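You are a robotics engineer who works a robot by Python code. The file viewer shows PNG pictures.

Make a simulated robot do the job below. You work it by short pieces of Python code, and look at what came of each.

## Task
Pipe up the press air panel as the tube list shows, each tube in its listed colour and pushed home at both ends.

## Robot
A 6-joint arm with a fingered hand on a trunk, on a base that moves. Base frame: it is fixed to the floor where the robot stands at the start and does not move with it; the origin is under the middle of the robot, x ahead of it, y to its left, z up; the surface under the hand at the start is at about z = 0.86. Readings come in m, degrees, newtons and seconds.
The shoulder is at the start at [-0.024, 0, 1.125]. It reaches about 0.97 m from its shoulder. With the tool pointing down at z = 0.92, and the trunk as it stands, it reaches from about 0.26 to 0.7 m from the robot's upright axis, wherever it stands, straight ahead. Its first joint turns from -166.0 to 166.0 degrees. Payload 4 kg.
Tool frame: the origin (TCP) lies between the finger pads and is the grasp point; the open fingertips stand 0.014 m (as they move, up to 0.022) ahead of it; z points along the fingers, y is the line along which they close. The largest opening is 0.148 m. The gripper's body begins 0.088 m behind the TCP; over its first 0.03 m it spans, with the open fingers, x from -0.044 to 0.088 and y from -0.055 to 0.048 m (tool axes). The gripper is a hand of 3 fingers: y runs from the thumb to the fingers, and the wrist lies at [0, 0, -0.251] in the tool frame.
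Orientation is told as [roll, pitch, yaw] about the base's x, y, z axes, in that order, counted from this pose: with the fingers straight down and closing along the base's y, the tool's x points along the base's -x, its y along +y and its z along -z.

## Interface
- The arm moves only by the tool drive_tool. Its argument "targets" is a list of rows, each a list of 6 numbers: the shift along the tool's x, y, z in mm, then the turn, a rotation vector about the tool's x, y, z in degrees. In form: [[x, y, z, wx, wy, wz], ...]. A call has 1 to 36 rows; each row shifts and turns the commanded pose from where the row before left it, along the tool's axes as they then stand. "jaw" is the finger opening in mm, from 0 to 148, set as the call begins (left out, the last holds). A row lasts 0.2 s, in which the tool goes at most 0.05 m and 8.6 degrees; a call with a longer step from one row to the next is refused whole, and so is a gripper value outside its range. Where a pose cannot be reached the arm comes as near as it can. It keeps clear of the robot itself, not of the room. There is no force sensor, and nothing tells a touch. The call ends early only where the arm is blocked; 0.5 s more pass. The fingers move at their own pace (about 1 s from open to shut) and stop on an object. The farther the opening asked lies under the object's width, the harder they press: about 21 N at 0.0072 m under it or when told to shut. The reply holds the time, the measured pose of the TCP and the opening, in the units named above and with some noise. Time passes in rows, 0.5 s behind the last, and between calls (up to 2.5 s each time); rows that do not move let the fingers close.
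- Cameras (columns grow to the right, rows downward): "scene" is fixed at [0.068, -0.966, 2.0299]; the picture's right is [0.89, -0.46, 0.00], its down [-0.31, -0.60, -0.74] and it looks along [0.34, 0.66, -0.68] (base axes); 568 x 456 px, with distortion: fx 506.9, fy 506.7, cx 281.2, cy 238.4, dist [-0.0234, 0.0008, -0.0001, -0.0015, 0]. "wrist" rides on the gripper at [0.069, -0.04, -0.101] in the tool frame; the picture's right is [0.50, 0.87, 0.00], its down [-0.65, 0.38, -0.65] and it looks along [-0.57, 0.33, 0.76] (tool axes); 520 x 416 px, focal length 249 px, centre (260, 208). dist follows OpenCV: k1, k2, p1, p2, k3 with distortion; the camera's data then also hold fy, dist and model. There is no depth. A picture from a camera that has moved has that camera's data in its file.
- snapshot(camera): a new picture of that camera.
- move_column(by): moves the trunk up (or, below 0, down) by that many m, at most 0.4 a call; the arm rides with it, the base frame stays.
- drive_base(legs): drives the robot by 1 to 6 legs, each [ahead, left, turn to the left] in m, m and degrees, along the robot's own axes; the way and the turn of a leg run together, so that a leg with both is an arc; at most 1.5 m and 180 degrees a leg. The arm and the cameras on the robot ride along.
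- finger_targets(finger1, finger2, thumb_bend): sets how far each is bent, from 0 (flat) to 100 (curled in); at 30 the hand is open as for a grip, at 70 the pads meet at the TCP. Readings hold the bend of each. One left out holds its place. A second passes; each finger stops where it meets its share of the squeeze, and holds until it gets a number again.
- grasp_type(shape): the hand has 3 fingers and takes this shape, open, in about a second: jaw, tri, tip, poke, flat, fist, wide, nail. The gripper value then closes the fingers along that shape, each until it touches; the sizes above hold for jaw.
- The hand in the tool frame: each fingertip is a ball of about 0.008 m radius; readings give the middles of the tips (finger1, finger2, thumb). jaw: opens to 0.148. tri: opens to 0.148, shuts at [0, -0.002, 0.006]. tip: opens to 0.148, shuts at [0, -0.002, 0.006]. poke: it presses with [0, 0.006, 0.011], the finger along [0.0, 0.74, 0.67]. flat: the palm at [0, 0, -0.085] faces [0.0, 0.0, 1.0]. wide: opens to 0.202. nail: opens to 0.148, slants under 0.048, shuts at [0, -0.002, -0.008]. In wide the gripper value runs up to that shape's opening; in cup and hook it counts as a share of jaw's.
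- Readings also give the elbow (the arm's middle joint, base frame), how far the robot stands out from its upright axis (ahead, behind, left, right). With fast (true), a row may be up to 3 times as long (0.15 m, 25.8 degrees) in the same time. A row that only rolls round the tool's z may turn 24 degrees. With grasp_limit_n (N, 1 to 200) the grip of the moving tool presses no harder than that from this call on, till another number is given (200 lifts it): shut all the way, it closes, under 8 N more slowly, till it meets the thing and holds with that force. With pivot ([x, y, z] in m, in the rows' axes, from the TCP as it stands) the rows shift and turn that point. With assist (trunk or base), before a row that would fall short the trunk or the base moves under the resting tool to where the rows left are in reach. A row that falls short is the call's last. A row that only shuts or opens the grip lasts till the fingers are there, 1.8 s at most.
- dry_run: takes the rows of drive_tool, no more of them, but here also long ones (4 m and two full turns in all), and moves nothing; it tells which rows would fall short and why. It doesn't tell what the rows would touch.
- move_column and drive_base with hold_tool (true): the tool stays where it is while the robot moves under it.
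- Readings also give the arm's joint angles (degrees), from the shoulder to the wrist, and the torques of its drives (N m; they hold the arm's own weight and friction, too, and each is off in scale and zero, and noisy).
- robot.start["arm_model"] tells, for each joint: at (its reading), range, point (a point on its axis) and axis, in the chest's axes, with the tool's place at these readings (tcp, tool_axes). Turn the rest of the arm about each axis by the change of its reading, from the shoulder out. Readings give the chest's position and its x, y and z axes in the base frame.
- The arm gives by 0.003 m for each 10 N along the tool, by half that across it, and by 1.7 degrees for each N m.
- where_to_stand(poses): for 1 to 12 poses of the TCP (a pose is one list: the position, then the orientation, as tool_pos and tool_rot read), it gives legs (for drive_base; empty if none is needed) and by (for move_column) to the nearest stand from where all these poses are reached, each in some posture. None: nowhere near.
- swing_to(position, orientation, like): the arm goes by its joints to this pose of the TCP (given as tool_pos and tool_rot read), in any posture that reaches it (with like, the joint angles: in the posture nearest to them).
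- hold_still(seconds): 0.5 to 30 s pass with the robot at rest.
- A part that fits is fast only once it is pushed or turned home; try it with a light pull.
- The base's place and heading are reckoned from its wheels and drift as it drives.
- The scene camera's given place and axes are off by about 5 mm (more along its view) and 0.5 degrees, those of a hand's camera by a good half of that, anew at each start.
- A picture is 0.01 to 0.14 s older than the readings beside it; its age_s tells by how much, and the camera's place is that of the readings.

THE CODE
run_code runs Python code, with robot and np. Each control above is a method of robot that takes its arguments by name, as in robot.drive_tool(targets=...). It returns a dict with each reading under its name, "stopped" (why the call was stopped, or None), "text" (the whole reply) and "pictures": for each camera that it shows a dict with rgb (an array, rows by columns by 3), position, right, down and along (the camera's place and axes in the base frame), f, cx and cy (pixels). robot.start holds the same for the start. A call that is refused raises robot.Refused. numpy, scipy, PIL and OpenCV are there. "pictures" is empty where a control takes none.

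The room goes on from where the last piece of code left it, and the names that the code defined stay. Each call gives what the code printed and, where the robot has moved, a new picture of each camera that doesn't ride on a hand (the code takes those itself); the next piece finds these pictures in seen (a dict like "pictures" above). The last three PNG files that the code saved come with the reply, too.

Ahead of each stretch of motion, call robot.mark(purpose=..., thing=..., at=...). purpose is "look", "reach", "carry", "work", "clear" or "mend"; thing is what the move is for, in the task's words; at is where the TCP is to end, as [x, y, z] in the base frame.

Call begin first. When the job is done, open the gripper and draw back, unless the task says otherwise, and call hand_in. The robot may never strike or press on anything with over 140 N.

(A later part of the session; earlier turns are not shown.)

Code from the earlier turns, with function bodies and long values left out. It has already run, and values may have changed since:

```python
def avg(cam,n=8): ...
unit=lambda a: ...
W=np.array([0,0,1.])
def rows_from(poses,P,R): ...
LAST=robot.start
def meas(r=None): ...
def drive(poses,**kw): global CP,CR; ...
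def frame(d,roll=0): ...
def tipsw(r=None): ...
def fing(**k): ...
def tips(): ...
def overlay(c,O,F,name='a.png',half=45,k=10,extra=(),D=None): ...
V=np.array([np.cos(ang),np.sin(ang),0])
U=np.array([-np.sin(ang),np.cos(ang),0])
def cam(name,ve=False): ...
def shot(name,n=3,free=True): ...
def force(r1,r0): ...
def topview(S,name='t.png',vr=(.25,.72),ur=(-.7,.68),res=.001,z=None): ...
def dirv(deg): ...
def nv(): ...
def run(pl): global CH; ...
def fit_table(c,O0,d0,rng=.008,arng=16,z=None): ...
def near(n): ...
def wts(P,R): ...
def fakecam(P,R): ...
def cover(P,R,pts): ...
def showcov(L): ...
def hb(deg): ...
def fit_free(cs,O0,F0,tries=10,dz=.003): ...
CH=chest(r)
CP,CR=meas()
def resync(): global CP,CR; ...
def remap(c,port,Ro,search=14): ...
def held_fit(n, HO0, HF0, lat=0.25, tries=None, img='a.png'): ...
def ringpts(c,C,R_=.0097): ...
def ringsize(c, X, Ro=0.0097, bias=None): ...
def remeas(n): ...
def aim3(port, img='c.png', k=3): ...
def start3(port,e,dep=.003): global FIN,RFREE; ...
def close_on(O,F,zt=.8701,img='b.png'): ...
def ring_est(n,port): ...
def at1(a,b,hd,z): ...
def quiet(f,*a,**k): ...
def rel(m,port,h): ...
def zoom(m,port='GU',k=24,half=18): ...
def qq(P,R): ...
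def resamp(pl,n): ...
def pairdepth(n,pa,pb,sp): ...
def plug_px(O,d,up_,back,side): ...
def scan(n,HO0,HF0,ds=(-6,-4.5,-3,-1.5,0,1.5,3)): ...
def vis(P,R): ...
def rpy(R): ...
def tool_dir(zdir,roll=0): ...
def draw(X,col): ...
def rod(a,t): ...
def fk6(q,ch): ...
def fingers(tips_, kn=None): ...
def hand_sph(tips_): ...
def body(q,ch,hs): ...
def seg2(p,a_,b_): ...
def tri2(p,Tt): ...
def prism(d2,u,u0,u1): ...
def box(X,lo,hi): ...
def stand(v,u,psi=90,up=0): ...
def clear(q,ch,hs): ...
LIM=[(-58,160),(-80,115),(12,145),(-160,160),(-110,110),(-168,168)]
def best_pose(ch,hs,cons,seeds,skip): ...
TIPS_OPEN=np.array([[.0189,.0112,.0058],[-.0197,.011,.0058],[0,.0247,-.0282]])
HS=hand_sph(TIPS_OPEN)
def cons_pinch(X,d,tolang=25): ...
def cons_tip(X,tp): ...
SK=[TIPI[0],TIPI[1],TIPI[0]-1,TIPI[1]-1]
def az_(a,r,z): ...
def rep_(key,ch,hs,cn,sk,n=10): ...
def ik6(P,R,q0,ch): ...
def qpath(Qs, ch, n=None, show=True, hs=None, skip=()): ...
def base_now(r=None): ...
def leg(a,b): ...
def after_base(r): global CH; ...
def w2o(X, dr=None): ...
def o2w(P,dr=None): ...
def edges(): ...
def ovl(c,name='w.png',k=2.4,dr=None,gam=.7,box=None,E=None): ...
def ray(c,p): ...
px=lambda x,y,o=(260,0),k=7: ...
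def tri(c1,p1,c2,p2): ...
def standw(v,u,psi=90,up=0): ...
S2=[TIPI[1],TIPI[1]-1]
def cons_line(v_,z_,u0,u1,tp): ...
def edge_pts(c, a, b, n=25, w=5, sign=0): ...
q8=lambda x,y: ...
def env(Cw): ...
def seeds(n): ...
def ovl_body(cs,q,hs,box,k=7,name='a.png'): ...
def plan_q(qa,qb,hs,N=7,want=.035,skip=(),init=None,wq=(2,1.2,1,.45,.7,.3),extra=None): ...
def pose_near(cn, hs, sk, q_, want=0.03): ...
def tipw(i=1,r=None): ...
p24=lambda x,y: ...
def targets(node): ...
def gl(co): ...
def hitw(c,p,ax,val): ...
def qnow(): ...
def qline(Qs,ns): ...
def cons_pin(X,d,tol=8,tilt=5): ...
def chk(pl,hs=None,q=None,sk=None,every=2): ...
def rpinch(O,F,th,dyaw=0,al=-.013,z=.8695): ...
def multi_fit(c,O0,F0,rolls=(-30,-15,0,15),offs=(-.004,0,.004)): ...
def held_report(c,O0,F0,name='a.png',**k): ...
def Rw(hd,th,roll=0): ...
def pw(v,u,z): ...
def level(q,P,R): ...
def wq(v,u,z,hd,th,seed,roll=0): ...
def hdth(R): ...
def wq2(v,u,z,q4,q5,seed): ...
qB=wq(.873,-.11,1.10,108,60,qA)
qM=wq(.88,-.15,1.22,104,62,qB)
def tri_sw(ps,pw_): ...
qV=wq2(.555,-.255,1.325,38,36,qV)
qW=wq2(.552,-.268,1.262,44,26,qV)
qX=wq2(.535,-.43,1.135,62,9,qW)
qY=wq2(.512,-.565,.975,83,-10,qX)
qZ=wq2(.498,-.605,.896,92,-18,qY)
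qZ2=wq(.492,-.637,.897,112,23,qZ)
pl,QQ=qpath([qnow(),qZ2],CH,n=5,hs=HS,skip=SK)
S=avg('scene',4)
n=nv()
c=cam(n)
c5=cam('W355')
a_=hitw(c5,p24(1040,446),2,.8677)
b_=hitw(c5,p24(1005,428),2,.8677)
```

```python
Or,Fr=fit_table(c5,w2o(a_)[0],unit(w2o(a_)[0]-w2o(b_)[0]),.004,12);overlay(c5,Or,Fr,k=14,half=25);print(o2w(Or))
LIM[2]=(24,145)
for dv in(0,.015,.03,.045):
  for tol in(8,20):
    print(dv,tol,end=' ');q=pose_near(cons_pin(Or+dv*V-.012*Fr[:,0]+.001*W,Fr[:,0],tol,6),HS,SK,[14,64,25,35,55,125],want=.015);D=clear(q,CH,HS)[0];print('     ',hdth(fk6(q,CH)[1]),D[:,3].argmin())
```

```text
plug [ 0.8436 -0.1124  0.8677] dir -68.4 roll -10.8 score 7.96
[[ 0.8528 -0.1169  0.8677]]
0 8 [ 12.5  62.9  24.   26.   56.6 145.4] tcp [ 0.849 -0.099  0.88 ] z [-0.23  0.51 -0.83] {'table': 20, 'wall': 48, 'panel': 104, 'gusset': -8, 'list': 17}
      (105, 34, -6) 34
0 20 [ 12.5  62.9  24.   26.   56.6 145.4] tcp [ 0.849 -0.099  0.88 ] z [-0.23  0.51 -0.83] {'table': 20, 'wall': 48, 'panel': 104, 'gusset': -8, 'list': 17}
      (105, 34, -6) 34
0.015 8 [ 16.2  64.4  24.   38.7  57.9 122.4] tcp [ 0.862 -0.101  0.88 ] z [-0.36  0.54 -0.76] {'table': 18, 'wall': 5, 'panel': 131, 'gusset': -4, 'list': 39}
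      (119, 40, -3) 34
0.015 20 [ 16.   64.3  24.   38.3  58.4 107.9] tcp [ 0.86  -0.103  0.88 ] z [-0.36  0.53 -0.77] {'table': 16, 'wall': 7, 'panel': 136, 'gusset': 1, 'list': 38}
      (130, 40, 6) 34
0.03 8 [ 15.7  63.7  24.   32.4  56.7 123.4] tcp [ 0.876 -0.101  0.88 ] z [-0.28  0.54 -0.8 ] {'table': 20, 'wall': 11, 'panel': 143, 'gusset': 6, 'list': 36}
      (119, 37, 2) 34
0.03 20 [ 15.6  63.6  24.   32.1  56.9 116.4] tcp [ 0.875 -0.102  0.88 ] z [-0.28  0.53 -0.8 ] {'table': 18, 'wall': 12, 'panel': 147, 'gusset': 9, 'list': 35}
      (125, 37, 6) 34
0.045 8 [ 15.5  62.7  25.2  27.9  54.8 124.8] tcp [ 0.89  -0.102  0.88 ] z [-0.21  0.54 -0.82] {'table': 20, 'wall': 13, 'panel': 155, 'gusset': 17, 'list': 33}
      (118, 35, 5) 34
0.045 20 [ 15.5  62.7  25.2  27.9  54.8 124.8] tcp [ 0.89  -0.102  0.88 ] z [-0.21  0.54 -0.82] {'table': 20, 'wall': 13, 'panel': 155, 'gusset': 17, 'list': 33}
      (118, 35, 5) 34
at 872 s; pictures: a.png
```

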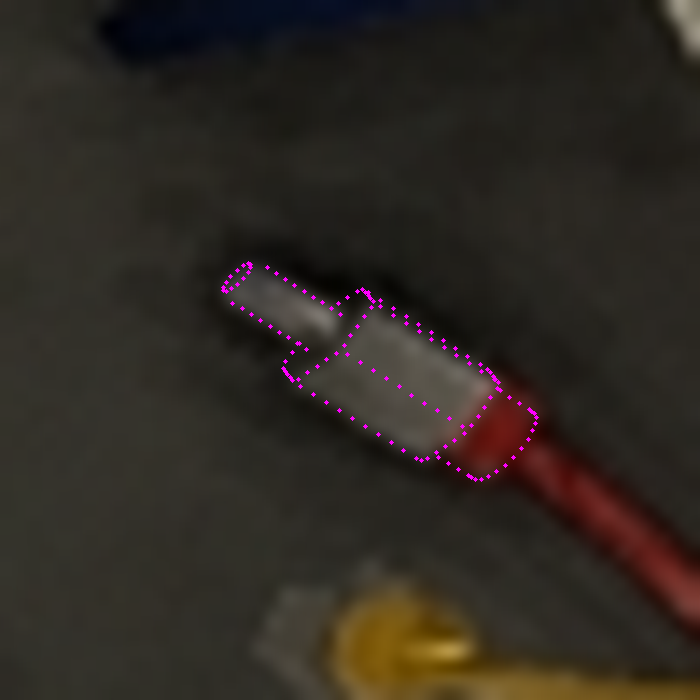

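```python
ctr=o2w(Or-.012*Fr[:,0])[0];nn_=np.array([np.cos(np.radians(21)),np.sin(np.radians(21)),0]);print(ctr)
X0=ctr-.019*nn_;X0[2]=.8715
for nm_,r2 in(('62',(.0225,.0058)),('45',(.053,.011)),('30',(.082,.006))):
    Tq=np.array([TIPS_OPEN[0],az_(150,*r2),TIPS_OPEN[2]]);hs=hand_sph(Tq)
    for sd in([14,64,25,35,55,100],[14,64,25,45,45,70]):
        print(nm_,end=' ');q=pose_near(cons_tip(w2o(X0)[0],Tq[1]),hs,S2,sd,want=.022);print('     ',hdth(fk6(q,CH)[1]),clear(q,CH,hs)[0][:,3].argmin())
```

```text
[ 0.8486 -0.1057  0.8677]
62 [15.6 64.6 24.  46.1 60.7 57.6] tcp [ 0.826 -0.101  0.891] z [-0.47  0.53 -0.7 ] {'table': 10, 'wall': 14, 'panel': 107, 'gusset': 4, 'list': 37}
      (171, 45, 31) 34
62 [15.6 64.7 24.  46.4 60.8 56.8] tcp [ 0.826 -0.101  0.891] z [-0.48  0.53 -0.7 ] {'table': 10, 'wall': 13, 'panel': 107, 'gusset': 5, 'list': 37}
      (172, 45, 32) 34
45 [15.2 63.4 24.  49.  58.5 55.9] tcp [ 0.82  -0.088  0.918] z [-0.48  0.58 -0.66] {'table': 27, 'wall': 19, 'panel': 101, 'gusset': 10, 'list': 33}
      (170, 49, 34) 34
45 [15.4 63.5 24.  49.9 59.1 53.4] tcp [ 0.819 -0.089  0.919] z [-0.49  0.58 -0.65] {'table': 27, 'wall': 17, 'panel': 101, 'gusset': 11, 'list': 34}
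      (171, 49, 35) 34
30 [15.2 63.1 24.  43.9 47.6 99.1] tcp [ 0.862 -0.059  0.926] z [-0.31  0.7  -0.64] {'table': 40, 'wall': 19, 'panel': 121, 'gusset': 13, 'list': 33}
      (128, 50, 17) 34
30 [15.3 63.2 24.  52.  51.8 70.7] tcp [ 0.832 -0.064  0.938] z [-0.43  0.68 -0.59] {'table': 40, 'wall': 20, 'panel': 114, 'gusset': 14, 'list': 33}
      (149, 54, 30) 34
at 872 s; pictures: none, as the robot has not moved
```

```python
T30=np.array([TIPS_OPEN[0],az_(150,.082,.006),TIPS_OPEN[2]]);H30=hand_sph(T30)
ax_=np.array([np.cos(np.radians(-69)),np.sin(np.radians(-69)),0]);sh=o2w(Or)[0]
X0=sh-.020*ax_-.020*nn_;X0[2]=.8715;print(X0)
qD=pose_near(cons_tip(w2o(X0)[0],T30[1]),H30,S2,[15,63,24,46,48,90],want=.022)
qC=pose_near(cons_tip(w2o(X0+[.006,0,.03])[0],T30[1]),H30,S2,qD,want=.022)
qa=qnow();q1_=wq(.495,-.62,.96,114,26,qa);q2_=wq2(.56,-.46,1.20,75,5,qX);q3_=wq2(.72,-.36,1.29,55,28,qV);q4_=wq2(.85,-.20,1.22,60,36,qM)
q5_=wq(.87,-.10,1.08,108,58,qB,-12)
pl,QQ=qpath([qa,q1_,q2_,q3_,q4_,q5_,qC],CH,n=36,hs=HS,skip=SK)
print(robot.dry_run(targets=rows_from(pl,CP,CR))['text'][:200])
```

```text
[ 0.827  -0.1054  0.8715]
[15.2 63.6 24.  49.  47.1 89.4] tcp [ 0.851 -0.054  0.931] z [-0.36  0.72 -0.6 ] {'table': 39, 'wall': 20, 'panel': 117, 'gusset': 15, 'list': 33}
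[15.3 61.1 24.  47.1 48.1 89. ] tcp [ 0.853 -0.055  0.963] z [-0.34  0.73 -0.59] {'table': 69, 'wall': 20, 'panel': 123, 'gusset': 27, 'list': 27}
(0.495, -0.62, 0.96, 114, 26) [-51 -10 137 137 -28  59]  [107 177 376 430 107]
(0.56, -0.46, 1.2) [-22 -25 127  75   5  99] (118, 67, 0)  [212 148 247 301 104]
(0.72, -0.36, 1.29) [  7 -16 104  55  28 120] (107, 66, 0)  [216 173 131 196 112]
(0.85, -0.2, 1.22) [ 19  14  75  60  36 113] (104, 63, 0)  [213  52 109 116  78]
(0.87, -0.1, 1.08, 108, 58) [ 17  38  52  56  39 102]  [199  23 135  70  19]
[-51  -2 140 124 -23  76] [ 0.491 -0.631  0.904] clear {'table': 51, 'wall': 190, 'panel': 385, 'gusset': 439, 'list': 91}
[-51  -6 139 130 -25  68] [ 0.492 -0.624  0.932] clear {'table': 79, 'wall': 190, 'panel': 380, 'gusset': 434, 'list': 99}
[-50 -10 137 134 -26  62] [ 0.493 -0.608  0.966] clear {'table': 111, 'wall': 177, 'panel': 368, 'gusset': 422, 'list': 109}
[-45 -13 135 124 -21  68] [ 0.495 -0.558  1.012] clear {'table': 150, 'wall': 163, 'panel': 334, 'gusset': 388, 'list': 119}
[-39 -16 133 111 -14  76] [ 0.503 -0.512  1.067] clear {'table': 197, 'wall': 153, 'panel': 301, 'gusset': 355, 'list': 117}
[-32 -20 131  97  -7  85] [ 0.52  -0.479  1.126] clear {'table': 209, 'wall': 147, 'panel': 275, 'gusset': 330, 'list': 108}
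[-25 -23 128  82   1  94] [ 0.543 -0.463  1.179] clear {'table': 211, 'wall': 146, 'panel': 255, 'gusset': 309, 'list': 101}
[-16 -23 122  71  10 103] [ 0.579 -0.432  1.223] clear {'table': 214, 'wall': 162, 'panel': 214, 'gusset': 268, 'list': 107}
[ -5 -20 113  63  18 111] [ 0.636 -0.389  1.259] clear {'table': 218, 'wall': 182, 'panel': 157, 'gusset': 215, 'list': 95}
[  6 -16 104  56  27 118] [ 0.704 -0.356  1.285] clear {'table': 217, 'wall': 180, 'panel': 127, 'gusset': 191, 'list': 107}
[ 11  -6  94  57  31 117] [ 0.75  -0.297  1.276] clear {'table': 215, 'wall': 142, 'panel': 85, 'gusset': 147, 'list': 101}
[ 15   4  84  58  34 115] [ 0.796 -0.238  1.25 ] clear {'table': 214, 'wall': 97, 'panel': 78, 'gusset': 113, 'list': 77}
[ 18  15  74  60  36 112] [ 0.84  -0.189  1.213] clear {'table': 213, 'wall': 54, 'panel': 107, 'gusset': 110, 'list': 73}
[ 18  25  65  58  38 108] [ 0.853 -0.143  1.161] clear {'table': 213, 'wall': 39, 'panel': 120, 'gusset': 91, 'list': 63}
[ 18  35  56  56  39 103] [ 0.859 -0.107  1.105] clear {'table': 213, 'wall': 27, 'panel': 131, 'gusset': 77, 'list': 29}
[17 44 46 54 41 99] [ 0.857 -0.08   1.056] clear {'table': 173, 'wall': 21, 'panel': 137, 'gusset': 62, 'list': 10}
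[16 52 36 51 44 94] [ 0.851 -0.062  1.015] clear {'table': 130, 'wall': 19, 'panel': 137, 'gusset': 52, 'list': 12}
[16 58 27 48 47 91] [ 0.846 -0.052  0.978] clear {'table': 93, 'wall': 19, 'panel': 136, 'gusset': 45, 'list': 21}
[15 61 24 47 48 89] [ 0.843 -0.05   0.963] clear {'table': 77, 'wall': 20, 'panel': 134, 'gusset': 42, 'list': 27}
rows 36 max step 41.0 5.6
every row is in reach
fingertips at the last pose, as now bent (base frame): [[0.851, 0.146, 0.959], [0.831, 0.114, 0.942], [0.868, 0.106, 0.963]]
at 872 s; pictures: scene
```

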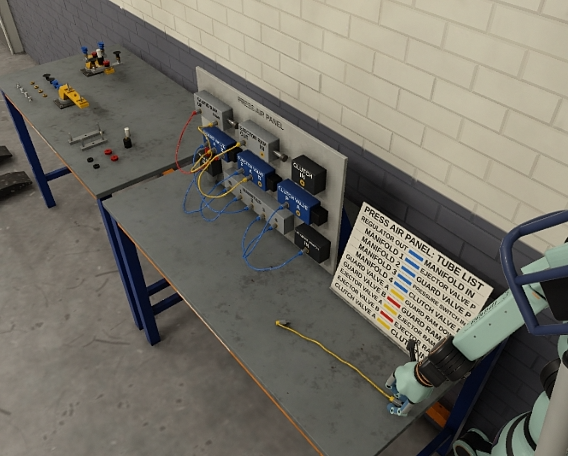

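```python
robot.mark(purpose='reach',thing='red tube plug behind the panel',at=pl[-1][0].tolist())
r=run(pl)
r=fing(finger2=30)
n=nv();shot(n,6);c=cam(n);ovl(c,gam=.55,E=[]);print(n)
Or,Fr=fit_table(c,Or,Fr[:,0],.005,8);overlay(c,Or,Fr,k=8);print(o2w(Or))
print(robot.dry_run(targets=[[0,0,0,0,0,0]])['text'])
```

```text
t 879.8 stop None tcp [ 0.8444 -0.0499  0.9608] err mm [ 1.2  0.2 -2.1] deg [-0.    0.17 -0.  ] q [15.4 61.4 23.7 47.2 48.1 89. ] tq [  1.22 -28.32  -7.85   0.74  -0.45   0.13] bend [62.0, 61.0, 96.0] op 0.028
t 881.0 stop None tcp [ 0.8445 -0.0499  0.9611] err mm [ 1.3  0.1 -1.8] deg [-0.06  0.1  -0.24] q [15.4 61.3 23.8 47.3 48.1 89. ] tq [  1.08 -27.8   -7.96   0.66  -0.38   0.08] bend [62.0, 37.0, 95.0] op 0.0281
tips [[-11.3, 20.1, 6.0], [-34.5, -58.8, 8.1], [-24.9, 0.0, -29.5]] world [[0.8631, -0.0354, 0.9581], [0.8273, -0.0901, 0.9081], [0.8716, -0.0774, 0.9615]]
W359
plug [ 0.8433 -0.1121  0.8677] dir -66.3 roll 37.2 score 7.2
[[ 0.8525 -0.1166  0.8677]]
every row is in reach
fingertips at the last pose, as now bent (base frame): [[0.851, 0.146, 0.959], [0.827, 0.085, 0.91], [0.868, 0.106, 0.963]]
at 881 s; pictures: scene, w.png, a.png
```

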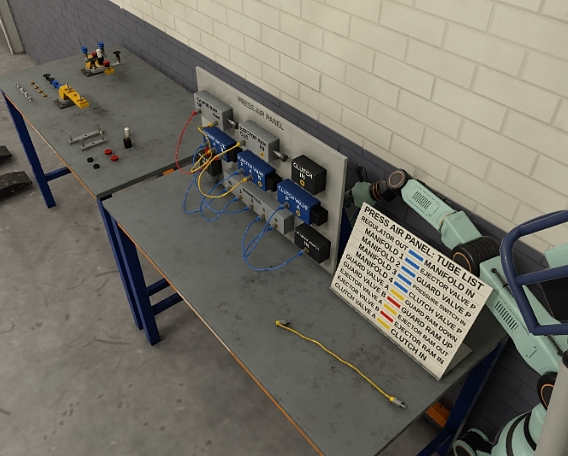

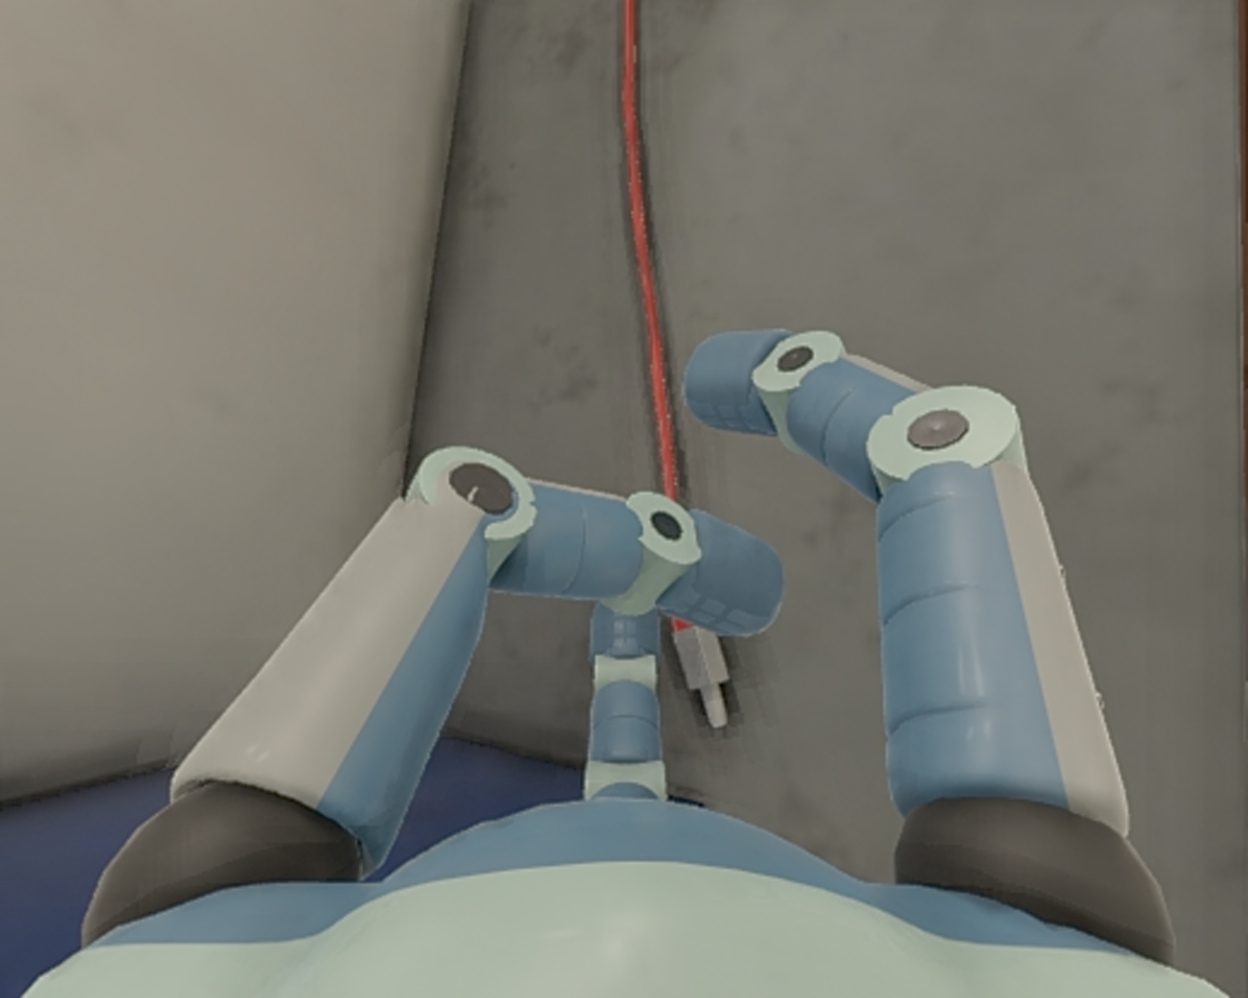

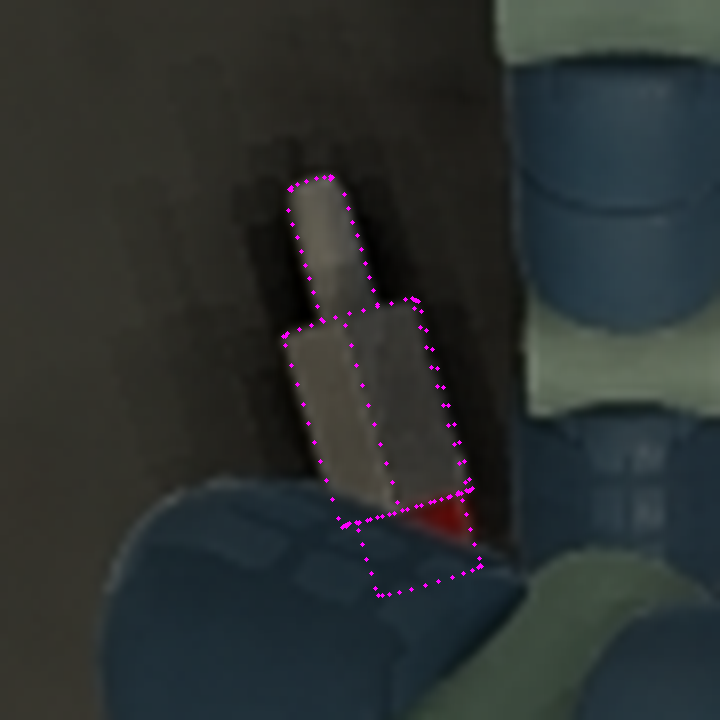

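```python
ax_=np.array([np.cos(np.radians(-67)),np.sin(np.radians(-67)),0]);nn_=np.array([-ax_[1],ax_[0],0]);sh=o2w(Or)[0]
X0=sh-.018*ax_-.020*nn_;X0[2]=.8722
qs=[qnow()]
for X in(X0+[0,0,.012],X0,X0+.023*nn_,X0+.046*nn_,X0+.041*nn_+[0,0,.014],X0+.04*nn_+[0,-.01,.032]):
    qs.append(pose_near(cons_tip(w2o(X)[0],T30[1]),H30,S2,qs[-1],want=.02))
pl,QQ=qline(qs,[4,2,4,4,2,2])
robot.mark(purpose='work',thing='red tube: roll its plug clear of the gusset',at=pl[13][0].tolist())
r=run(pl);print(tipw())
n=nv();shot(n,6);c=cam(n);ovl(c,gam=.55,E=[]);print(n)
```

```text
[15.1 62.1 24.6 48.1 47.9 89. ] tcp [ 0.849 -0.056  0.944] z [-0.36  0.71 -0.6 ] {'table': 52, 'wall': 22, 'panel': 117, 'gusset': 16, 'list': 29}
[15.3 63.5 24.  49.5 48.  88.4] tcp [ 0.85  -0.056  0.931] z [-0.37  0.71 -0.6 ] {'table': 40, 'wall': 18, 'panel': 117, 'gusset': 13, 'list': 34}
[15.3 63.2 24.  46.3 44.8 86.7] tcp [ 0.866 -0.049  0.935] z [-0.3   0.74 -0.6 ] {'table': 40, 'wall': 18, 'panel': 138, 'gusset': 30, 'list': 33}
[15.3 63.  24.  43.2 41.4 84.9] tcp [ 0.882 -0.043  0.938] z [-0.24  0.77 -0.6 ] {'table': 41, 'wall': 18, 'panel': 156, 'gusset': 47, 'list': 33}
[15.3 61.9 24.  43.1 42.7 85.2] tcp [ 0.877 -0.045  0.952] z [-0.25  0.76 -0.6 ] {'table': 54, 'wall': 19, 'panel': 152, 'gusset': 48, 'list': 30}
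[15.5 59.7 24.8 41.7 45.6 85.4] tcp [ 0.874 -0.053  0.969] z [-0.26  0.74 -0.62] {'table': 73, 'wall': 18, 'panel': 149, 'gusset': 45, 'list': 24}
t 885.1 stop None tcp [ 0.8647 -0.0473  0.9693] err mm [ 1.   1.  -0.1] deg [ 0.02 -0.07 -0.16] q [15.5 59.8 24.8 41.9 45.5 85.1] tq [  1.5  -27.81  -7.78   0.62  -0.47   0.08] bend [62.0, 30.0, 96.0] op 0.0305
[ 0.8647 -0.1004  0.9046]
W360
at 885 s; pictures: scene, w.png
```

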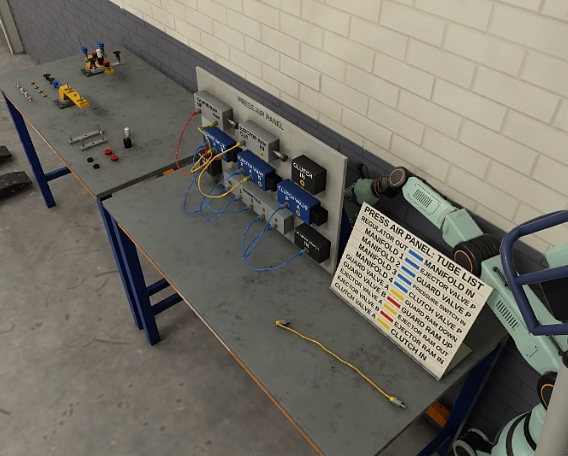

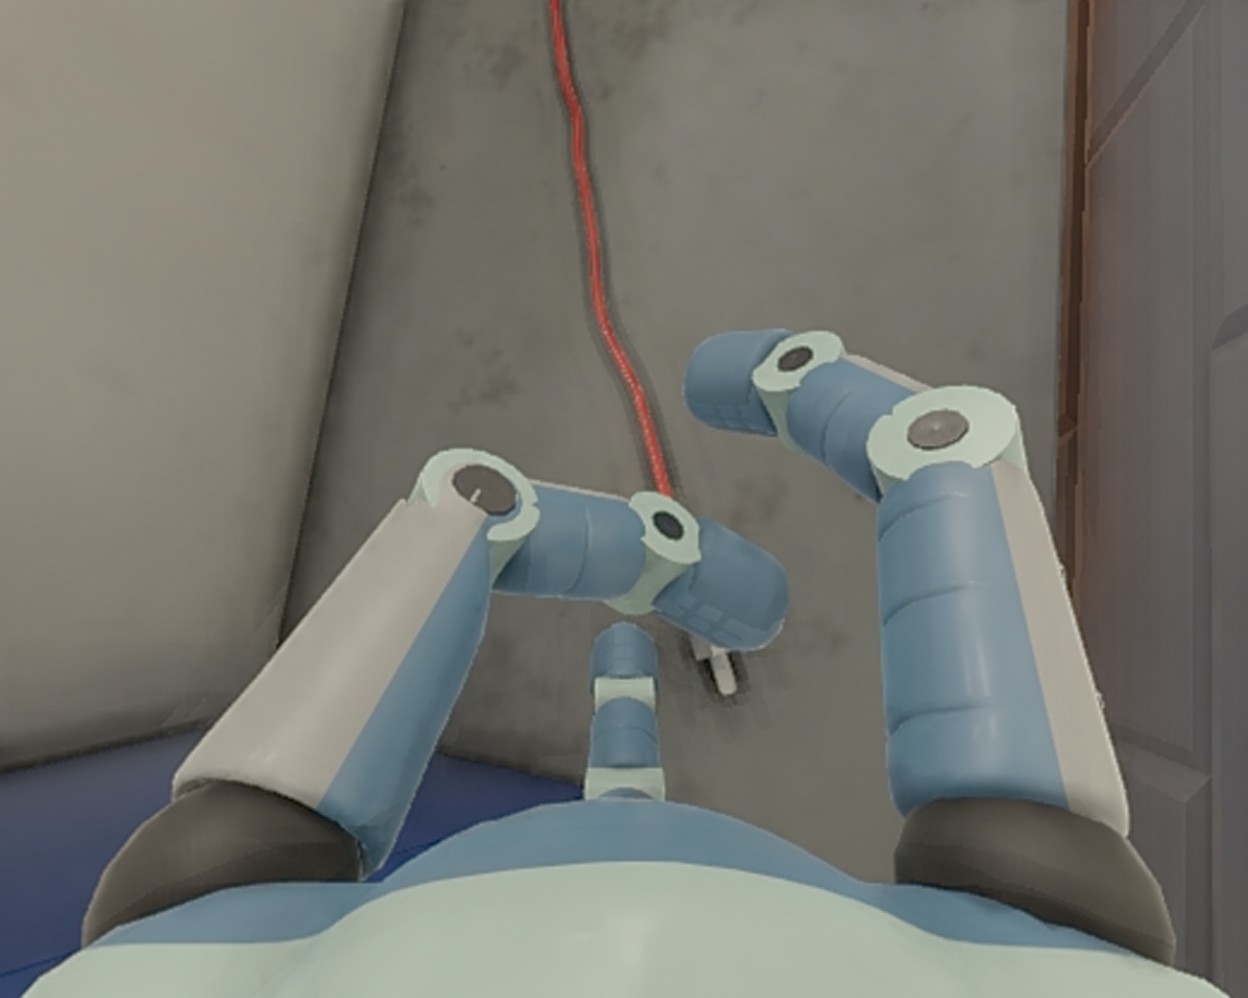

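```python
a_=hitw(c,p24(715,651),2,.8677);b_=hitw(c,p24(729,694),2,.8677);t_=hitw(c,p24(663,490),2,.8625);print(a_,b_,t_,np.degrees(np.arctan2(*(b_-a_)[[1,0]])),np.degrees(np.arctan2(*(a_-t_)[[1,0]])))
Or=w2o(a_)[0];Fr=frame(dirv(-64))
for tol in(3,10):
    q=pose_near(cons_pin(Or-.013*Fr[:,0]+.001*W,Fr[:,0],tol,3),HS,SK,[14,64,25,35,50,125],want=.015);print('     ',hdth(fk6(q,CH)[1]))
for th in(40,44,48):
    for dy in(0,-8): print(th,dy,end=' ');chk([rpinch(Or,Fr,th,dy)],q=[14,62,30,40,45,125])
```

```text
[ 0.8892 -0.1008  0.8677] [ 0.8956 -0.1148  0.8677] [ 0.8623 -0.0429  0.8625] -65.48276072786554 -65.06892697278526
[ 15.5  63.9  25.   33.7  51.1 124.2] tcp [ 0.882 -0.085  0.88 ] z [-0.25  0.6  -0.76] {'table': 18, 'wall': 13, 'panel': 145, 'gusset': 10, 'list': 35}
      (115, 40, 3)
[ 15.5  63.9  25.   33.7  51.1 124.2] tcp [ 0.882 -0.085  0.88 ] z [-0.25  0.6  -0.76] {'table': 18, 'wall': 13, 'panel': 145, 'gusset': 10, 'list': 35}
      (115, 40, 3)
40 0 [ 16  70  12  33  58 129] [ 0.882 -0.085  0.881] 1e-02 [ 18   5 146  11  46]
40 -8 [ 15  61  31  31  46 133] [ 0.883 -0.084  0.881]  [ 19  24 139   9  23]
44 0 [ 17  63  28  41  50 119] [ 0.882 -0.085  0.881]  [ 17   0 147  11  38]
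44 -8 [ 15  57  40  40  39 124] [ 0.883 -0.085  0.881]  [ 17  22 139   8  16]
48 0 [ 17  60  37  50  45 110] [ 0.883 -0.086  0.882]  [ 14  -4 147  10  34]
48 -8 [ 16  55  47  51  35 114] [ 0.883 -0.086  0.882]  [ 14  20 140   6  15]
at 885 s; pictures: none, as the robot has not moved
```

```python
robot.mark(purpose='reach',thing='red tube plug behind the panel',at=rpinch(Or,Fr,44,-5)[0].tolist())
r=fing(finger2=62)
Pp,Rp=rpinch(Or,Fr,44,-5)
qe=ik6(Pp+.02*W,Rp,[15,58,36,40,43,122],CH)[0];print(qe.round(1))
pl,QQ=qpath([qnow(),qe],CH,n=9,hs=HS,skip=SK)
r=run(pl);print(r['fingertips'])
n=nv();shot(n,8);c=cam(n);ovl(c,gam=.55,E=[]);print(n)
Or,Fr=fit_table(c,Or,Fr[:,0],.005,8);overlay(c,Or,Fr,'a.png',k=8);Fd=frame(unit(Fr[:,0]*[1,1,0]));print('tips rel',np.round((tipsw()-Or)@Fd*1000,1).tolist())
```

```text
t 886.4 stop None tcp [ 0.8648 -0.0473  0.9692] err mm [ 1.1  1.  -0.2] deg [ 0.15 -0.07  0.09] q [15.5 59.9 24.8 41.9 45.5 85.1] tq [  1.38 -27.94  -7.92   0.61  -0.45   0.08] bend [62.0, 57.0, 95.0] op 0.0304
tips [[-11.3, 20.1, 6.0], [-15.9, -26.2, 8.6], [-25.0, 0.2, -32.5]] world [[0.8833, -0.0324, 0.9696], [0.8604, -0.0608, 0.9407], [0.8931, -0.0764, 0.9746]]
[ 15.9  57.8  35.8  39.6  44.6 123.7]
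[15 60 26 42 46 88] [ 0.864 -0.05   0.964] clear {'table': 78, 'wall': 18, 'panel': 151, 'gusset': 57, 'list': 24}
[16 59 28 41 45 97] [ 0.867 -0.056  0.949] clear {'table': 68, 'wall': 17, 'panel': 155, 'gusset': 46, 'list': 23}
[ 16  59  31  41  45 107] [ 0.869 -0.065  0.93 ] clear {'table': 56, 'wall': 15, 'panel': 151, 'gusset': 33, 'list': 22}
[ 16  58  34  40  45 117] [ 0.872 -0.074  0.913] clear {'table': 45, 'wall': 14, 'panel': 145, 'gusset': 22, 'list': 21}
[ 16  58  36  40  45 124] [ 0.873 -0.08   0.901] clear {'table': 37, 'wall': 13, 'panel': 142, 'gusset': 15, 'list': 21}
[ 16  58  36  40  45 124] [ 0.873 -0.08   0.901] clear {'table': 37, 'wall': 13, 'panel': 142, 'gusset': 15, 'list': 21}
rows 9 max step 10.5 5.8
t 888.6 stop None tcp [ 0.8722 -0.0801  0.9014] err mm [-0.8  0.   0. ] deg [-0.09 -0.04  0.11] q [ 15.9  58.3  34.8  39.3  45.1 124. ] tq [  1.05 -27.36  -8.25   0.44  -0.32   0.14] bend [62.0, 62.0, 96.0] op 0.0284
[[0.0201, 0.0113, 0.006], [-0.0201, 0.0108, 0.0057], [-0.0003, 0.0249, -0.0298]]
W361
plug [ 0.8802 -0.0972  0.8677] dir -64.0 roll 3.1 score 7.74
tips rel [[-13.2, 20.0, 21.5], [-16.8, -20.0, 22.1], [19.6, -3.3, 37.9]]
at 889 s; pictures: scene, w.png, a.png
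```

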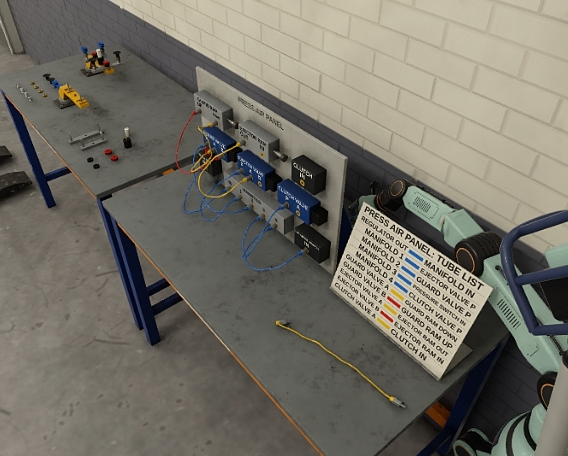

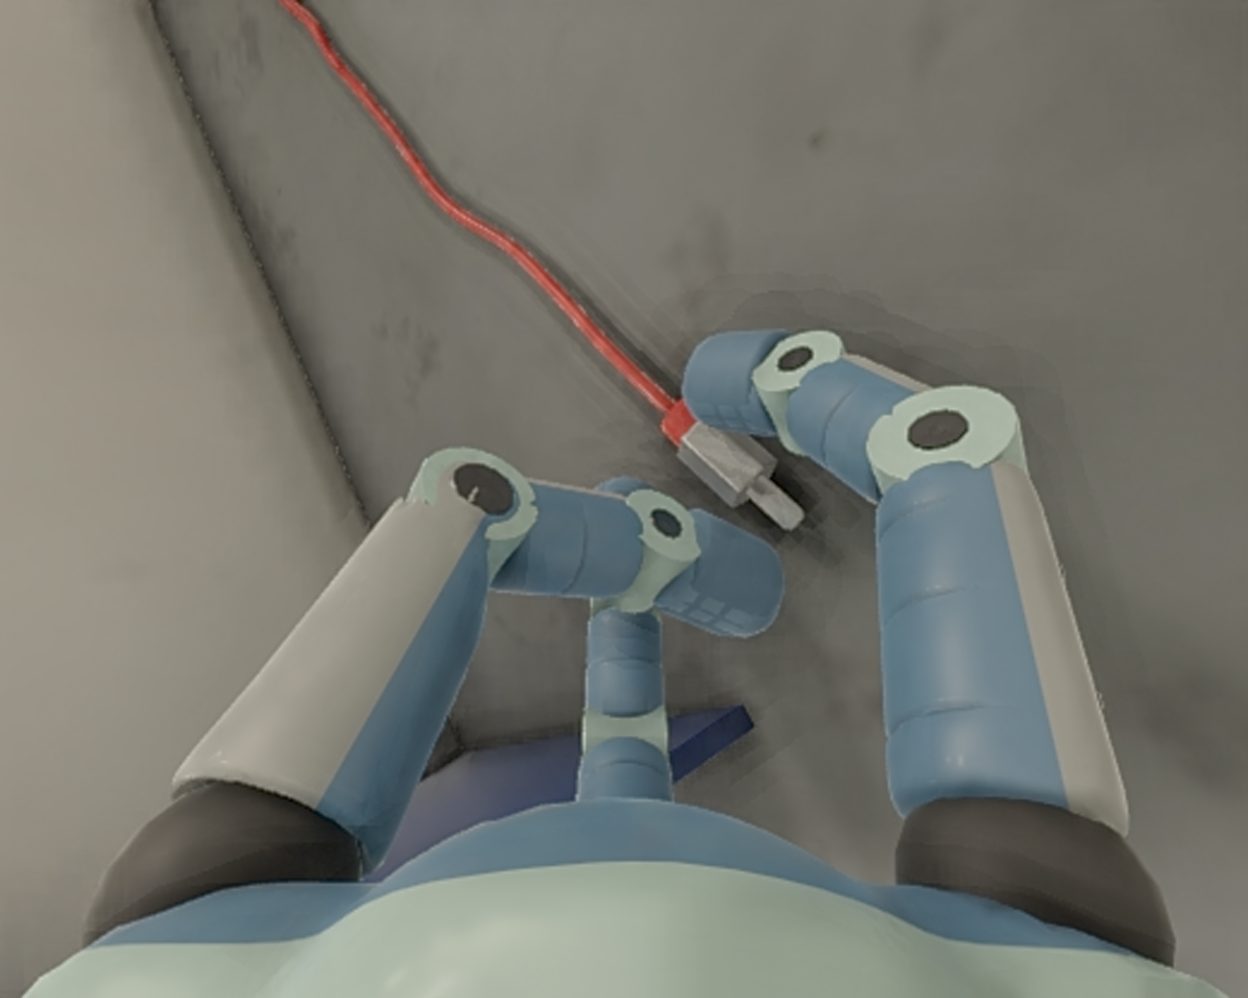

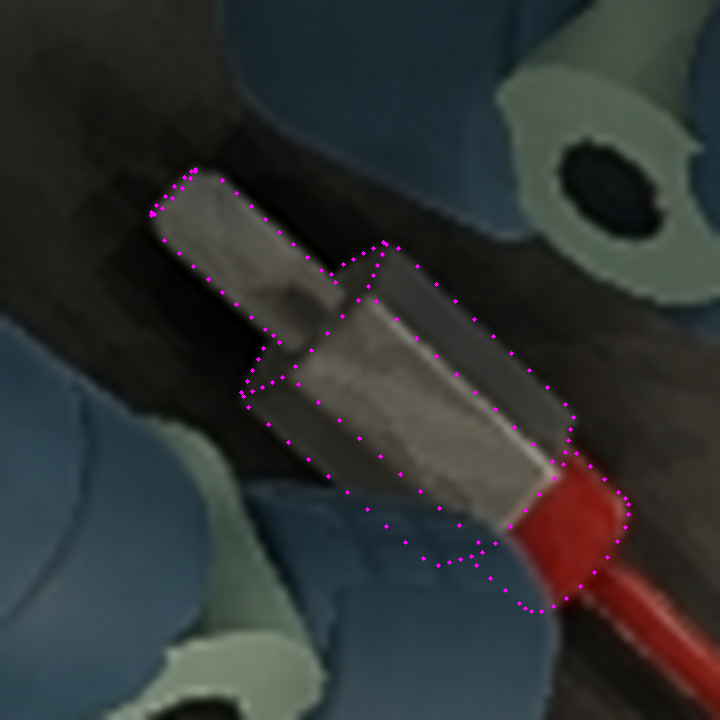

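```python
rel_=(tipsw()[:2].mean(0)-Or)@Fd;dl=Fd@(np.array([-.0128,.0,.0016])-rel_)
hz=dl*[1,1,0];vz=dl*[0,0,1]
pl=[(CP+a*hz+b*vz,CR) for a,b in((.4,.15),(.8,.45),(1,.75),(1,.93),(1,1))];chk(pl[-1:])
r0=LAST;r=run(pl);print(force(r,r0));print('tips rel',np.round((tipsw()-Or)@Fd*1000,1).tolist())
z1=meas()[0][2];r0=fing(finger1=65,finger2=65)
zm=np.mean([z1,meas()[0][2]]);t=np.mean(LAST['fingertips'][:2],0);z=zm+(CR@t)[2];dz=min(0,max(-.0045,.8680-z));print(z,dz)
if dz<-.0004: r=drive([(CP+.65*dz*W,CR),(CP+dz*W,CR)]);print('settled',np.round((tipsw()[:2]-Or)@Fd*1000,1).tolist(),force(r,r0))
n=nv();shot(n,6,free=False);c=cam(n);print(n)
O5,F5=fit_table(c,Or,Fr[:,0],.005,8);overlay(c,O5,F5,'a.png');Fd=frame(unit(F5[:,0]*[1,1,0]));print('tips rel',np.round((tipsw()[:2]-O5)@Fd*1000,1).tolist())
```

```text
[ 16  58  38  42  43 121] [ 0.884 -0.087  0.881]  [ 16  13 143   8  23]
t 889.8 stop None tcp [ 0.8745 -0.0818  0.8818] err mm [0.5 0.3 0.6] deg [-0.06 -0.13  0.21] q [ 16.   59.   36.7  41.   43.2 121.4] tq [  1.15 -27.27  -7.1    0.48  -0.34   0.03] bend [62.0, 62.0, 96.0] op 0.0281
[-0.003   0.4431 -0.7603]
tips rel [[-10.9, 21.0, 2.1], [-14.2, -18.7, 2.5], [22.1, -1.9, 18.3]]
t 891.0 stop None tcp [ 0.8743 -0.0817  0.8814] err mm [0.3 0.4 0.2] deg [-0.06 -0.13  0.21] q [ 16.   59.   36.7  41.   43.2 121.4] tq [  1.14 -27.87  -8.09   0.55  -0.3    0.09] bend [64.0, 66.0, 96.0] op 0.0264
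tips [[-10.0, 17.1, 5.3], [-8.3, -12.6, 4.6], [-24.9, -0.3, -29.8]] world [[0.8915, -0.0788, 0.8707], [0.8636, -0.0888, 0.8723], [0.888, -0.1178, 0.8856]]
0.8716831438153085 -0.0036831438153085427
t 891.9 stop None tcp [ 0.8732 -0.0812  0.8786] err mm [-0.8  0.9  1.1] deg [-0.06 -0.13  0.21] q [ 15.9  59.3  36.6  41.2  43.  121.3] tq [  1.7  -25.16  -6.75   0.02  -0.24   0.1 ] bend [65.0, 66.0, 96.0] op 0.0265
settled [[-13.5, 16.1, 1.7], [-16.3, -13.7, 2.7]] [ 1.0474  0.5094 -3.5708]
W362
plug [ 0.8785 -0.0965  0.8677] dir -71.5 roll -2.4 score 5.81
tips rel [[-14.3, 15.5, 1.7], [-13.2, -14.4, 2.7]]
at 893 s; pictures: scene, a.png
```

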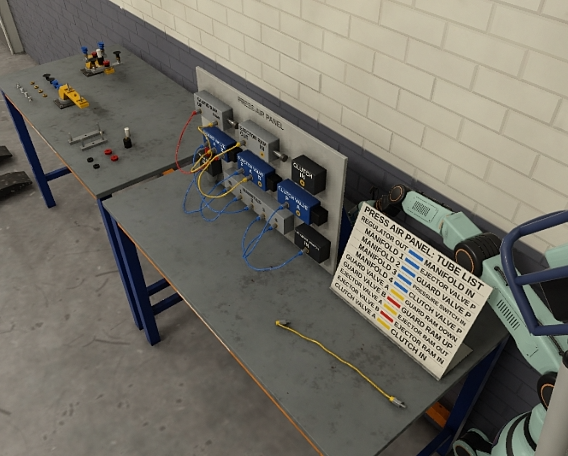

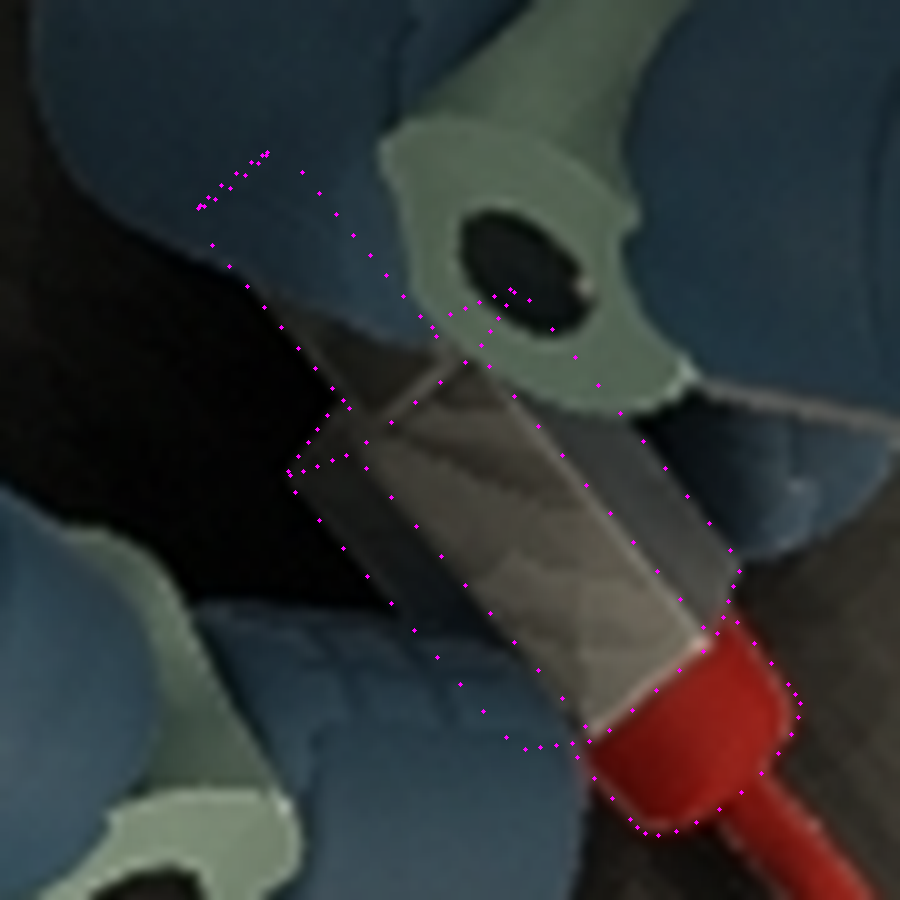

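```python
r=fing(finger1=68,finger2=68);t=np.array(r['fingertips']);print('tip distance',np.linalg.norm(t[0]-t[1]))
n=nv();shot(n,6,free=False);c=cam(n);print(n)
O6,F6=fit_free(c,O5-.002*Fd[:,0],F5,tries=8,dz=.0015);overlay(c,O6,F6,'a.png');print('tips rel',np.round((tipsw()[:2]-O6)@frame(F6[:,0])*1000,1).tolist())
Pm,Rm=meas();HO,HF=Rm.T@(O6-Pm),Rm.T@F6
pl=[(CP+h*W+s*V-b*U,CR) for h,s,b in((.004,0,0),(.012,0,0),(.024,.0,0),(.034,.0,0))]
robot.mark(purpose='carry',thing='red tube, out from behind the panel to the front of the bench',at=w2o((.40,-.55,.89))[0].tolist())
r=run(pl);tips();t=np.array(r['fingertips']);print('tip distance',np.linalg.norm(t[0]-t[1]))
n=nv();shot(n,6,free=False);c=cam(n);print(n);P,R=c['T']
O6,F6=held_report(c,P+R@HO,R@HF,'b.png',rolls=(-20,0,20),offs=(-.003,0,.002))
```

```text
t 897.2 stop None tcp [ 0.8737 -0.0804  0.879 ] err mm [-0.2  1.7  1.5] deg [-0.09 -0.04  0.21] q [ 15.9  59.2  36.6  41.2  43.  121.4] tq [  2.03 -23.64  -5.41  -0.26   0.19   0.05] bend [68.0, 67.0, 99.0] op 0.0301
tips [[-4.2, 11.7, 6.4], [-8.1, -11.7, 5.8], [-24.8, -0.3, -32.3]] world [[0.8841, -0.0749, 0.8715], [0.8635, -0.0864, 0.8692], [0.888, -0.1181, 0.8851]]
tip distance 0.023730360300678117
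W363
4.33 [ 0.8801 -0.0922  0.87  ] centre z 0.8679 dir -65.3 pitch 12.1
4.26 [ 0.8746 -0.0946  0.8664] centre z 0.8674 dir -78.0 pitch -6.0
4.17 [ 0.877  -0.0936  0.8649] centre z 0.8667 dir -77.4 pitch -10.2
4.15 [ 0.8756 -0.0939  0.8629] centre z 0.8653 dir -76.5 pitch -13.8
3.90 [ 0.8765 -0.0936  0.8644] centre z 0.8652 dir -70.7 pitch -4.4
tips rel [[-13.4, 10.9, 4.3], [-12.2, -12.6, 1.8]]
t 899.7 stop None tcp [ 0.872  -0.0817  0.9107] err mm [-1.9  0.4 -0.8] deg [-0.15 -0.17  0.21] q [ 16.   56.9  36.   39.1  45.3 124.1] tq [  1.29 -27.12  -8.32   0.62  -0.37   0.05] bend [68.0, 68.0, 97.0] op 0.0302
tips [[-5.3, 10.6, 6.0], [-6.0, -10.8, 5.4], [-25.0, -0.9, -33.3]] world [[0.8818, -0.0776, 0.9027], [0.8622, -0.0862, 0.9026], [0.886, -0.1203, 0.9174]]
tip distance 0.02141985060638846
W364
3.56 dir -70 pitch 16 roll -26 along [-18.7 -17.6] radii [ 8.1 17.3] offset 6.2
3.52 dir -69 pitch 25 roll 22 along [-11.  -10.1] radii [10.4 17.4] offset 8.4
3.41 dir -55 pitch 21 roll -32 along [-17.6 -21.5] radii [10.1 14.3] offset 6.1
3.39 dir -55 pitch 27 roll -33 along [-13.4 -17.2] radii [10.2 15.1] offset 6.8
3.36 dir -68 pitch 10 roll -38 along [-15.3 -14.7] radii [12.2  9.4] offset 1.3
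at 900 s; pictures: scene, a.png, b.png
```

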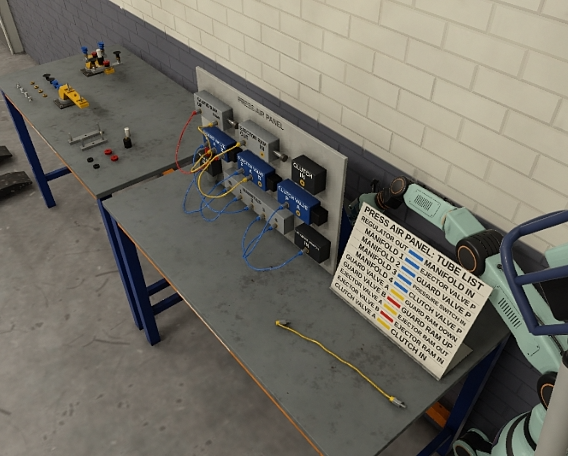

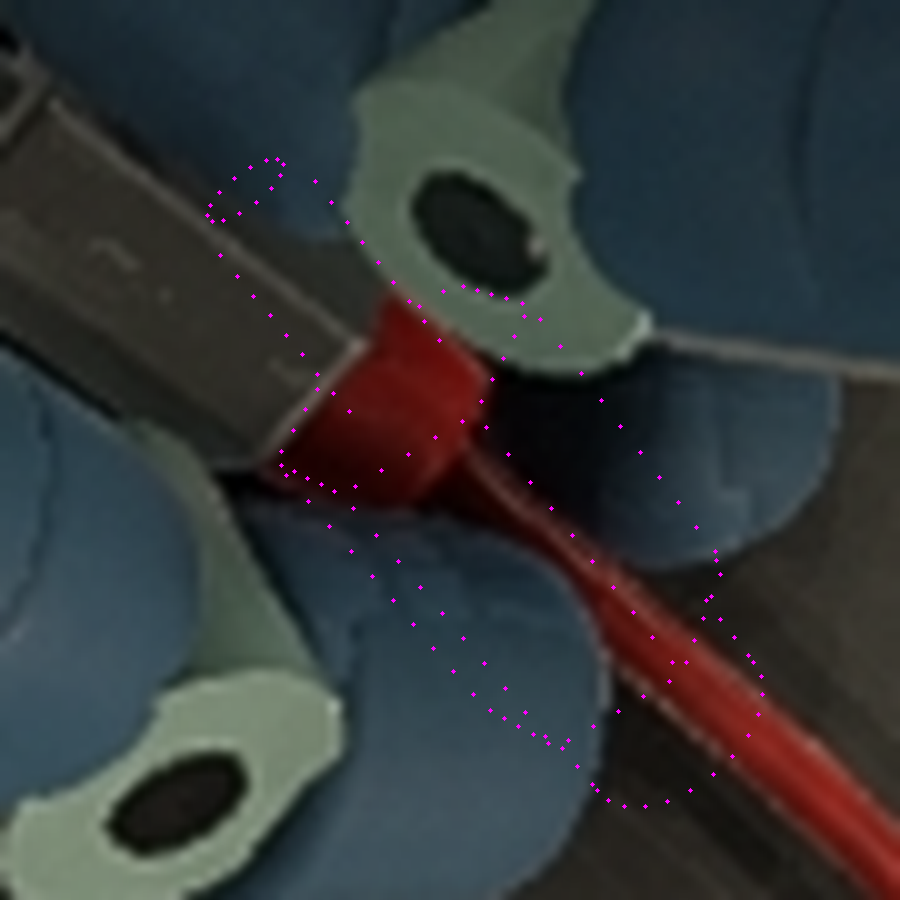

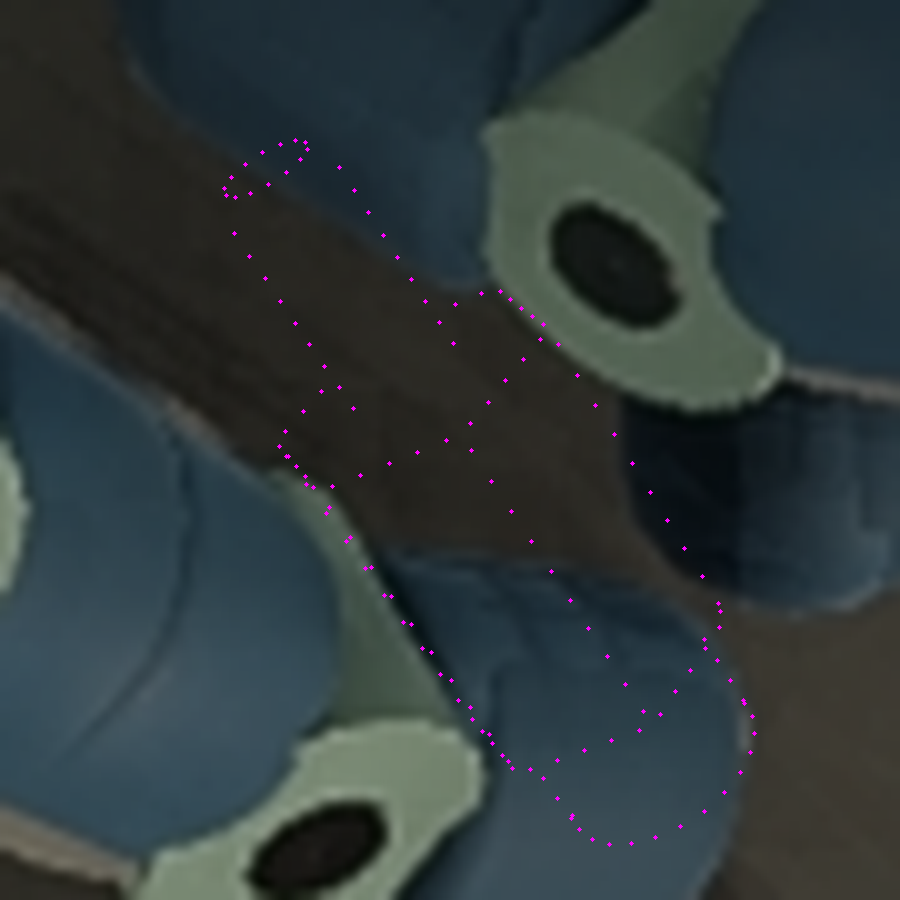

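```python
robot.mark(purpose='mend',thing='red tube: grip the plug anew',at=(CP-.03*W-.02*U).tolist())
r=fing(finger1=62,finger2=62)
n=nv();shot(n,6,free=False);c=cam(n);ovl(c,gam=.55,E=[]);print(n)
```

```text
t 901.0 stop None tcp [ 0.8722 -0.0816  0.9105] err mm [-1.8  0.5 -1. ] deg [-0.15 -0.17  0.21] q [ 16.   56.9  36.   39.2  45.3 124. ] tq [  1.02 -27.55  -8.08   0.5   -0.4    0.07] bend [62.0, 62.0, 96.0] op 0.0299
tips [[-12.2, 19.1, 5.8], [-10.7, -19.6, 6.0], [-25.2, -0.2, -31.7]] world [[0.8917, -0.0792, 0.8979], [0.8552, -0.092, 0.8987], [0.8865, -0.1191, 0.9159]]
W365
at 901 s; pictures: scene, w.png
```

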